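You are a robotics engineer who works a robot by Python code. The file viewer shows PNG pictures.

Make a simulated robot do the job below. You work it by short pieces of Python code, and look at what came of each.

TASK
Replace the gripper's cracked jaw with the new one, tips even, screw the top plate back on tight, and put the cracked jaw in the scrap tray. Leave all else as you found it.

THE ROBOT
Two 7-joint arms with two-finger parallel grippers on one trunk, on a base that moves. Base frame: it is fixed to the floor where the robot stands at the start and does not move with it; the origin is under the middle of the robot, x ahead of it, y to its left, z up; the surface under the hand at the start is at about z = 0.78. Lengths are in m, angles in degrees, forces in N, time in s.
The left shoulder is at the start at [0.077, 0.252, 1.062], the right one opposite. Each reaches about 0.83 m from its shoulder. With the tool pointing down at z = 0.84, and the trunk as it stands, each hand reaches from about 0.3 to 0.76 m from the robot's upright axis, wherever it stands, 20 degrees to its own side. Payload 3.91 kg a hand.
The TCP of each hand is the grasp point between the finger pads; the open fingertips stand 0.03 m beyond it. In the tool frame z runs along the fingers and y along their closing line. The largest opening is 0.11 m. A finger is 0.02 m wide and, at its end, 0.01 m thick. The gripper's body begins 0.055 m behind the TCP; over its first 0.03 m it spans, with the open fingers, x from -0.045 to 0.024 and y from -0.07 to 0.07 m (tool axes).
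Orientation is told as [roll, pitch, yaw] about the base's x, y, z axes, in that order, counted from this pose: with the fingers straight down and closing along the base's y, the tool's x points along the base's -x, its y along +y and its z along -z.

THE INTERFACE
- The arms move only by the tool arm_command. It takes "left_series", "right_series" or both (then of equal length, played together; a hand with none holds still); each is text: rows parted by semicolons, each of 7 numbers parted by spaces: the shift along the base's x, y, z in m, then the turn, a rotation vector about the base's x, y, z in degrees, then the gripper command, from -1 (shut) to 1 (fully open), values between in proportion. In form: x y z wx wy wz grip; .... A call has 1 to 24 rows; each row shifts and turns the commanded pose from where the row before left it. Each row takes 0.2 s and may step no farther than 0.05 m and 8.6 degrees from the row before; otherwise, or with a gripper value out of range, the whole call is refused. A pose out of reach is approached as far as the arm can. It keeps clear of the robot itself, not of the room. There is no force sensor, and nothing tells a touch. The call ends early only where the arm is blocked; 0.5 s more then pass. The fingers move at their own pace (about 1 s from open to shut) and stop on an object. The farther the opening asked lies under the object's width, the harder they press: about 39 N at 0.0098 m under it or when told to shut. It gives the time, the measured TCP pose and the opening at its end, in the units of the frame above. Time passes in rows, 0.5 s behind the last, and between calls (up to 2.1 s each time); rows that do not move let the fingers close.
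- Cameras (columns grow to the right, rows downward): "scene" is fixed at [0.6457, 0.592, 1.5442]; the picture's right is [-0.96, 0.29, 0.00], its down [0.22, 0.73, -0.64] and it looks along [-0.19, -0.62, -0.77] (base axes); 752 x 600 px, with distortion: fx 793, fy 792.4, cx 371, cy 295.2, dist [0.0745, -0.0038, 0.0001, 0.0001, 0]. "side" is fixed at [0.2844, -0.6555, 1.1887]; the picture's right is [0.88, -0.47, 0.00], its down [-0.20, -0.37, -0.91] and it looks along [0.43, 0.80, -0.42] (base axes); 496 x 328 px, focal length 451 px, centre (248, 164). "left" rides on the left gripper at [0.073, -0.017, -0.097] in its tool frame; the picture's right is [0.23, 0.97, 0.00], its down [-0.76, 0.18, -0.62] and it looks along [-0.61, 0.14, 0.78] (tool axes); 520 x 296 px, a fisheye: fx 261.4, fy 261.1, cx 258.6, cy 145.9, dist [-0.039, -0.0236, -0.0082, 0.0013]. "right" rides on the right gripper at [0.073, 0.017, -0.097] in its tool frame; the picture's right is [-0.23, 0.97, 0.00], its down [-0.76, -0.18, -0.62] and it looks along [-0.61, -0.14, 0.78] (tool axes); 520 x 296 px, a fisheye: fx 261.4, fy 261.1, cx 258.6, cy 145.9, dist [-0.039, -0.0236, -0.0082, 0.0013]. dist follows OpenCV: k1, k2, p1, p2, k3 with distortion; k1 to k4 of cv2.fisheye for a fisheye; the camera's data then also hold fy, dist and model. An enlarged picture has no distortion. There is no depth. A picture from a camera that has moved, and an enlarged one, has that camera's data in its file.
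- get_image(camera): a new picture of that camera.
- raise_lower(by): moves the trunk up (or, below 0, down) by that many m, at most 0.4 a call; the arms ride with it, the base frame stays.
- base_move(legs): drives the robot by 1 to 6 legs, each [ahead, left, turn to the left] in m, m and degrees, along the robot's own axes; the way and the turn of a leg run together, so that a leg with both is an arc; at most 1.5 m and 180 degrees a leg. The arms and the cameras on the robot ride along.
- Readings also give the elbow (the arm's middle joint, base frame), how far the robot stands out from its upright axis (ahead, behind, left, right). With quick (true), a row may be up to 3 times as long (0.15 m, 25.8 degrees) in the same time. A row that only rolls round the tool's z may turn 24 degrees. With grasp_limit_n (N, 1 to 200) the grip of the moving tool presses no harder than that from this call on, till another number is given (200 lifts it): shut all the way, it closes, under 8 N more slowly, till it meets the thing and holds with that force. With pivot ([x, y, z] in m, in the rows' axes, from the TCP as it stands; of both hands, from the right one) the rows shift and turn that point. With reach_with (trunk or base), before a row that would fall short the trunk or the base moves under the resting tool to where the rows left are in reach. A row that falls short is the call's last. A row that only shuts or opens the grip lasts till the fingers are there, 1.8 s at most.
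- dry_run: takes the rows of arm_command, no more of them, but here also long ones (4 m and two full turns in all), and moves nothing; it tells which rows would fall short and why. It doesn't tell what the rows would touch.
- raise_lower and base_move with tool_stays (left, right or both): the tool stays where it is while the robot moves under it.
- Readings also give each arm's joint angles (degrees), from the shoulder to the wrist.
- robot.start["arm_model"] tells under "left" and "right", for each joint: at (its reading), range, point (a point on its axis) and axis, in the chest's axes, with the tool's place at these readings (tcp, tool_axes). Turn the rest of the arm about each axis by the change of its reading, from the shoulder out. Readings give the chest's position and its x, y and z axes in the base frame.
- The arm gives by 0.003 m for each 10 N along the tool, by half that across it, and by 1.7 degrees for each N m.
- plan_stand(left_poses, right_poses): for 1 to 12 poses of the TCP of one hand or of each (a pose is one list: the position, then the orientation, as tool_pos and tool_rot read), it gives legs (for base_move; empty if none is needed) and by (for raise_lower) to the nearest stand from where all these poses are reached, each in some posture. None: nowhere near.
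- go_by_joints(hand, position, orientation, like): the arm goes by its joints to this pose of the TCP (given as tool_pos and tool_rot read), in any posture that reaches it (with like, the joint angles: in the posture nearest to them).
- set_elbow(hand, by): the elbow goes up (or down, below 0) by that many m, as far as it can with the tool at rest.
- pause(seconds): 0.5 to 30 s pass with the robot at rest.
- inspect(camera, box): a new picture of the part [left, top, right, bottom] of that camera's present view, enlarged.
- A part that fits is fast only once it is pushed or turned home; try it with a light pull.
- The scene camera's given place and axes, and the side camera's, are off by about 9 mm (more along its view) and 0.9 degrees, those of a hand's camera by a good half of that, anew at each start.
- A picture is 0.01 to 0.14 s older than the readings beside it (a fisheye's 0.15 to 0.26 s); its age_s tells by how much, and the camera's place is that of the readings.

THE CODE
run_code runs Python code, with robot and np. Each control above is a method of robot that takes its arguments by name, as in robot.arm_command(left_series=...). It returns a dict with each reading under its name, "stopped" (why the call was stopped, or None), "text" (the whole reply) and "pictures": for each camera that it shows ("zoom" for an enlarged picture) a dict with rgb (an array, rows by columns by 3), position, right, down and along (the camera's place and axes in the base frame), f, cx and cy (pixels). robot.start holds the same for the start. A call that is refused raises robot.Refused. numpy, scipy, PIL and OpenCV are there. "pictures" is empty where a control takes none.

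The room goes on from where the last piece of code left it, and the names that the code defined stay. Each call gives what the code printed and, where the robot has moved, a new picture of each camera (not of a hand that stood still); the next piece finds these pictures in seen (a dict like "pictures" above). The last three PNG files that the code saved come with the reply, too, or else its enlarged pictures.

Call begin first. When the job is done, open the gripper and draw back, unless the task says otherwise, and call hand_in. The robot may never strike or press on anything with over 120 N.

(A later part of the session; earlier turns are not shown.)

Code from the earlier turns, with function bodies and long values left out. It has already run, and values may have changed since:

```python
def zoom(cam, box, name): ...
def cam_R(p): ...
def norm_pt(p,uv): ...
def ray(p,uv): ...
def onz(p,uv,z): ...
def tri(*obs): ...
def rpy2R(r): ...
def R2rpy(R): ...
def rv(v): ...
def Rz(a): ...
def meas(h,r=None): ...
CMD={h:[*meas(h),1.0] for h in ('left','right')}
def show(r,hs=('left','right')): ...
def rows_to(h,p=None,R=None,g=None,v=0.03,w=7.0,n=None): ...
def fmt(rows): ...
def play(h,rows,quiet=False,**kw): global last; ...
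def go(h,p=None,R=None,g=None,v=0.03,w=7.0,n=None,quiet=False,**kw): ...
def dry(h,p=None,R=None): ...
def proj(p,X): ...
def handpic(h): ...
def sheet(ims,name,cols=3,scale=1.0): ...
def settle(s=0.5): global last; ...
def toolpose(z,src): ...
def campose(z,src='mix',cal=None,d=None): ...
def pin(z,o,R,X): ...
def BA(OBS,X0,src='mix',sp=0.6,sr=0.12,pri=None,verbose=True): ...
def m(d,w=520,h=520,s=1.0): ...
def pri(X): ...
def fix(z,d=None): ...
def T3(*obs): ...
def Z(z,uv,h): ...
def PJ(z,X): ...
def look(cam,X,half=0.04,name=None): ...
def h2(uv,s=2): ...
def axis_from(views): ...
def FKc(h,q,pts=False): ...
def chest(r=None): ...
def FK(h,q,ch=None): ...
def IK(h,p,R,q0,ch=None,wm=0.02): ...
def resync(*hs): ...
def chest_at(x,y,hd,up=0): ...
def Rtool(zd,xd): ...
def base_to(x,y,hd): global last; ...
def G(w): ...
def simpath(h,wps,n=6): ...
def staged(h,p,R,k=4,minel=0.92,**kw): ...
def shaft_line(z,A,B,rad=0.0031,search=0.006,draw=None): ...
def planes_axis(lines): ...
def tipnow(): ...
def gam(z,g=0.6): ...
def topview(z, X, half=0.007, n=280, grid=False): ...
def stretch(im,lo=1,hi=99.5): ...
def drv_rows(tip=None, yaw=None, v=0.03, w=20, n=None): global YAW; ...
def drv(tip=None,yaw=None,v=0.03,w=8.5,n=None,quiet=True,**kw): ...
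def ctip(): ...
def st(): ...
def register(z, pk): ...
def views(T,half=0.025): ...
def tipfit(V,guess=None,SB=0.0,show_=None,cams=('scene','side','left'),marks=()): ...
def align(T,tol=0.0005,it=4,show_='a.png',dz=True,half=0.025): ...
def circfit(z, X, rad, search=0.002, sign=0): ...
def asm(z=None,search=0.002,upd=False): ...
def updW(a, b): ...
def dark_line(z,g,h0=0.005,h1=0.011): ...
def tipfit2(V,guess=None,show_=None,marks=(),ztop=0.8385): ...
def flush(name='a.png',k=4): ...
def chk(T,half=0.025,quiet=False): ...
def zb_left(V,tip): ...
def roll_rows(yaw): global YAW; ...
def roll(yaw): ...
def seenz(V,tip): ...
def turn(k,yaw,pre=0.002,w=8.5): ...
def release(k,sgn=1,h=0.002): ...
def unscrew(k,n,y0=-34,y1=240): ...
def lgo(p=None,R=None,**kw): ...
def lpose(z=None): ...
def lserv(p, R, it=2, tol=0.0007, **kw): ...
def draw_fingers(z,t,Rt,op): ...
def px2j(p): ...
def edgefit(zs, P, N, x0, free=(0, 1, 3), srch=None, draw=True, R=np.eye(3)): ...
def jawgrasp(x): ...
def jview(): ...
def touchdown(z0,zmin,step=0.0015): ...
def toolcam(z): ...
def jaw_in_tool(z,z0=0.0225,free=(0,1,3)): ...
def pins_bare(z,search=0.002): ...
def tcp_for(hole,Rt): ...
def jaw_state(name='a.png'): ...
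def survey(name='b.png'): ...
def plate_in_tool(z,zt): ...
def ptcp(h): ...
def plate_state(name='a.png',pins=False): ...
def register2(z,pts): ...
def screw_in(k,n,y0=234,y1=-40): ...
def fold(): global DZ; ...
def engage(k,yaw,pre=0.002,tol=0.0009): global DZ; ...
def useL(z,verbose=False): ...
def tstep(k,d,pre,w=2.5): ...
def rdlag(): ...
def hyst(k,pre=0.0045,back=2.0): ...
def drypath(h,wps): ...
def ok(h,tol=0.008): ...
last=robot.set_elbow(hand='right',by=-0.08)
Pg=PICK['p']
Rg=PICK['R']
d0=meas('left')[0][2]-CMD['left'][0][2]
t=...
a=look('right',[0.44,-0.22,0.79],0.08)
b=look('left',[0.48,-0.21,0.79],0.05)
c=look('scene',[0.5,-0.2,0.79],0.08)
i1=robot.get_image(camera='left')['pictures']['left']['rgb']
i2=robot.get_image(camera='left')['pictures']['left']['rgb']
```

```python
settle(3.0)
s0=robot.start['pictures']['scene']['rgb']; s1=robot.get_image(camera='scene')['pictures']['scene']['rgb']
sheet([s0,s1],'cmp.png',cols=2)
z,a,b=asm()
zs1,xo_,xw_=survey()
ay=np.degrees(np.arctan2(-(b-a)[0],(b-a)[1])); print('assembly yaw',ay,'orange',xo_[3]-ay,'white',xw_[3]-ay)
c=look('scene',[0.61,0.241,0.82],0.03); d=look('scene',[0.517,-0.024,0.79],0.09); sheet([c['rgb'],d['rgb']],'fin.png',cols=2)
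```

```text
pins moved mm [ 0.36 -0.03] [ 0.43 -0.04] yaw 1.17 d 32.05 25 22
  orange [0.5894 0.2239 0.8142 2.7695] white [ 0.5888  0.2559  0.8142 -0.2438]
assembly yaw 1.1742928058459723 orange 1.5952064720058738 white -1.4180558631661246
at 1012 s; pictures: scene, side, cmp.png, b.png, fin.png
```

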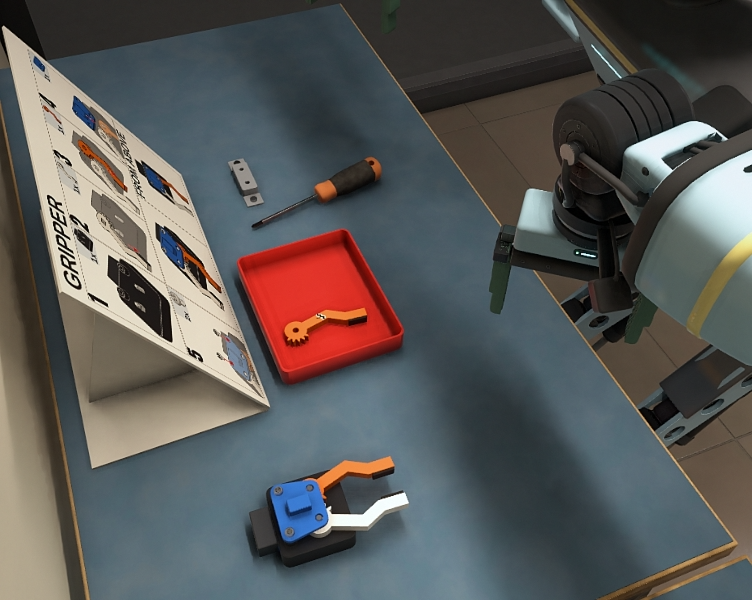

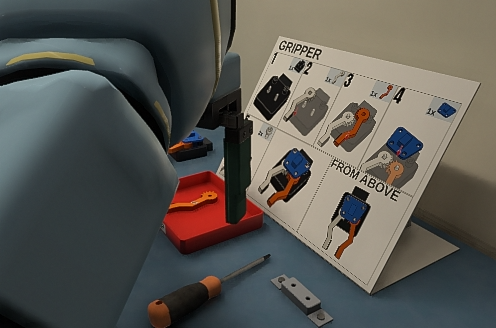

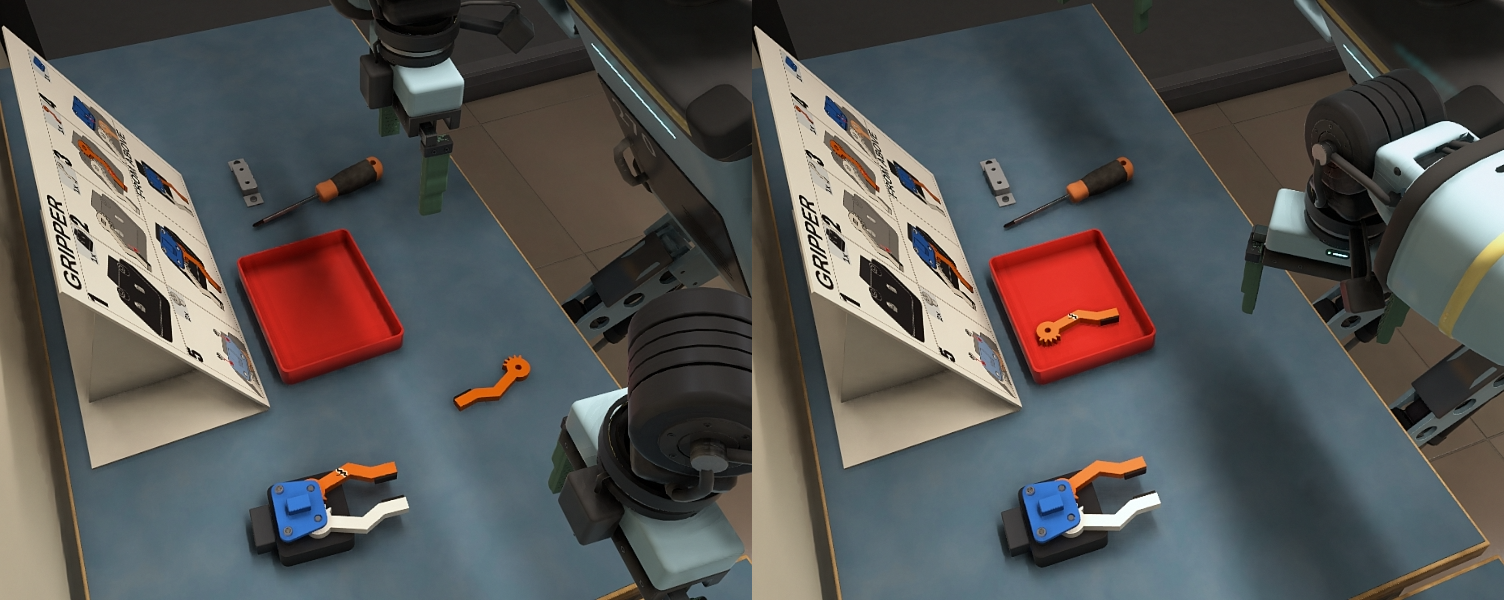

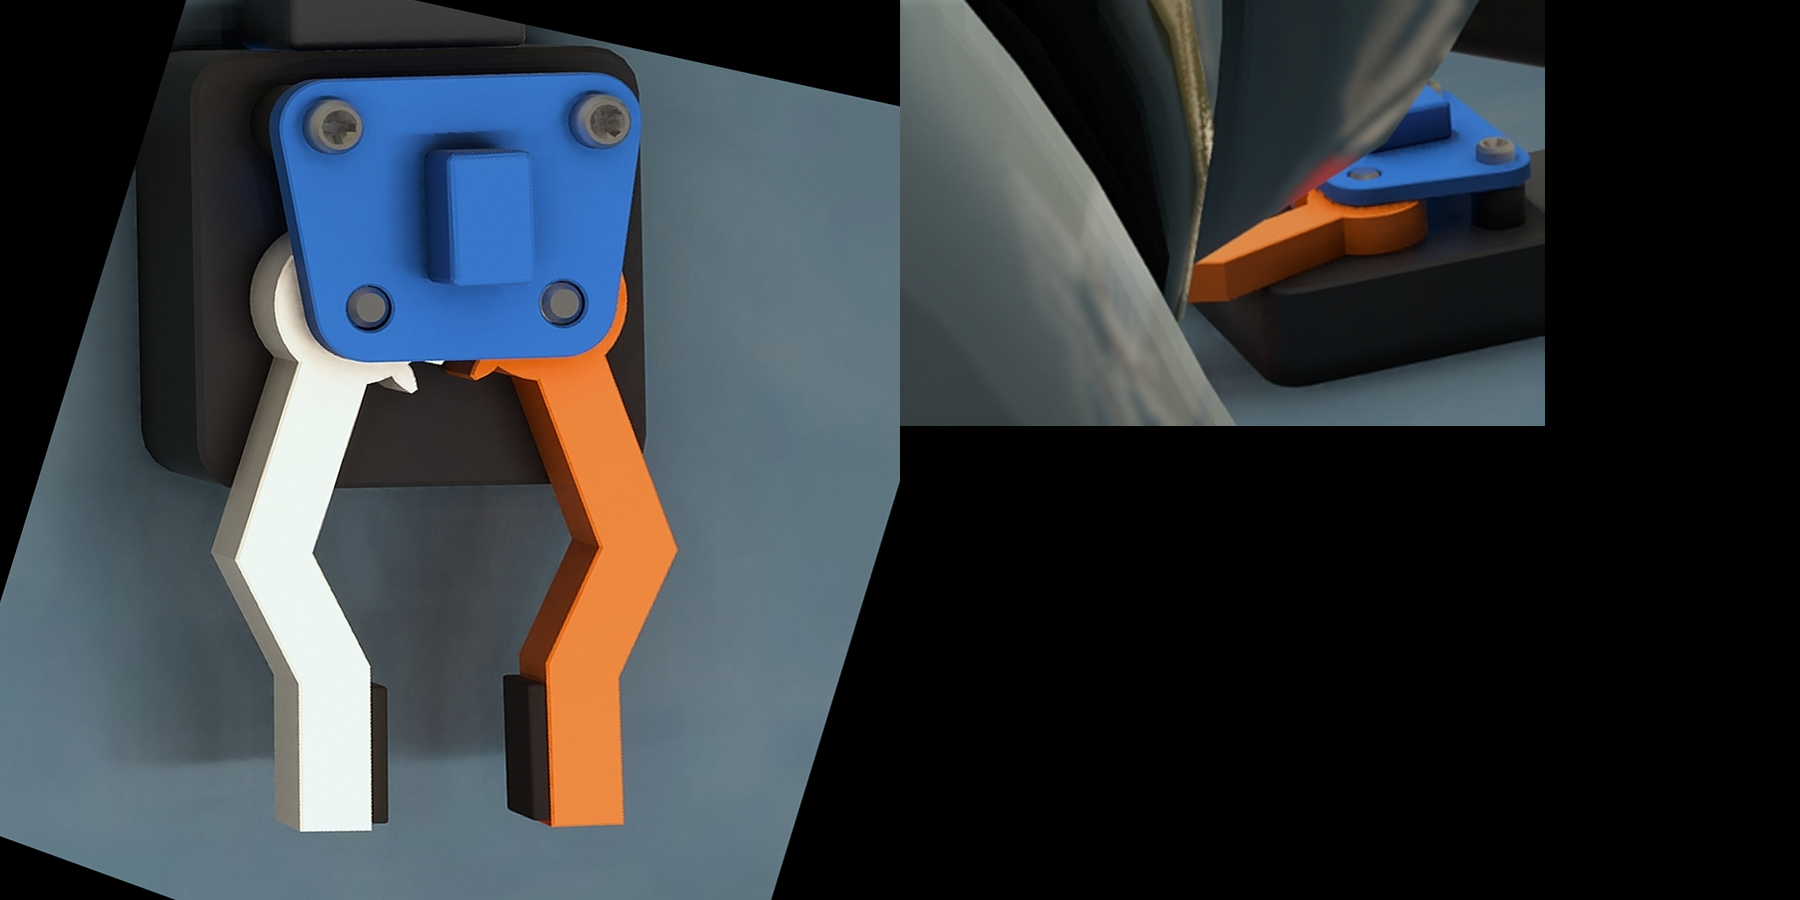

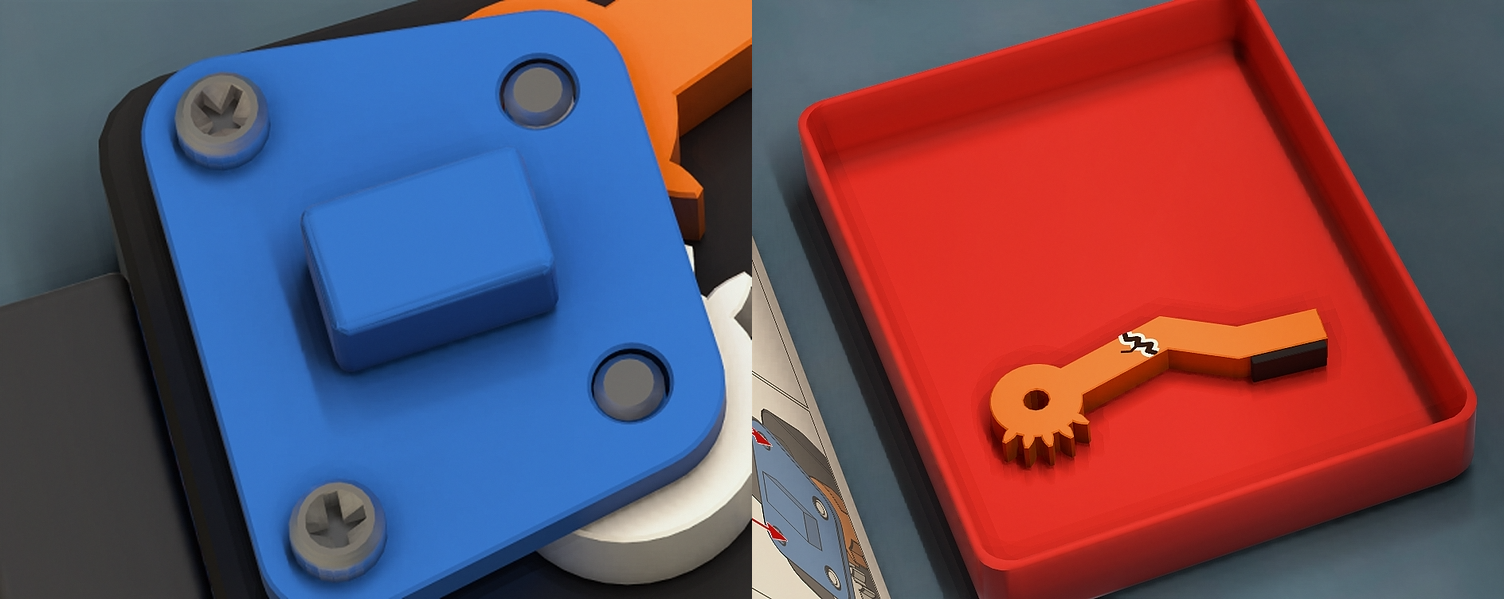

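Request:
hand_in()

```text
Handed in.
```

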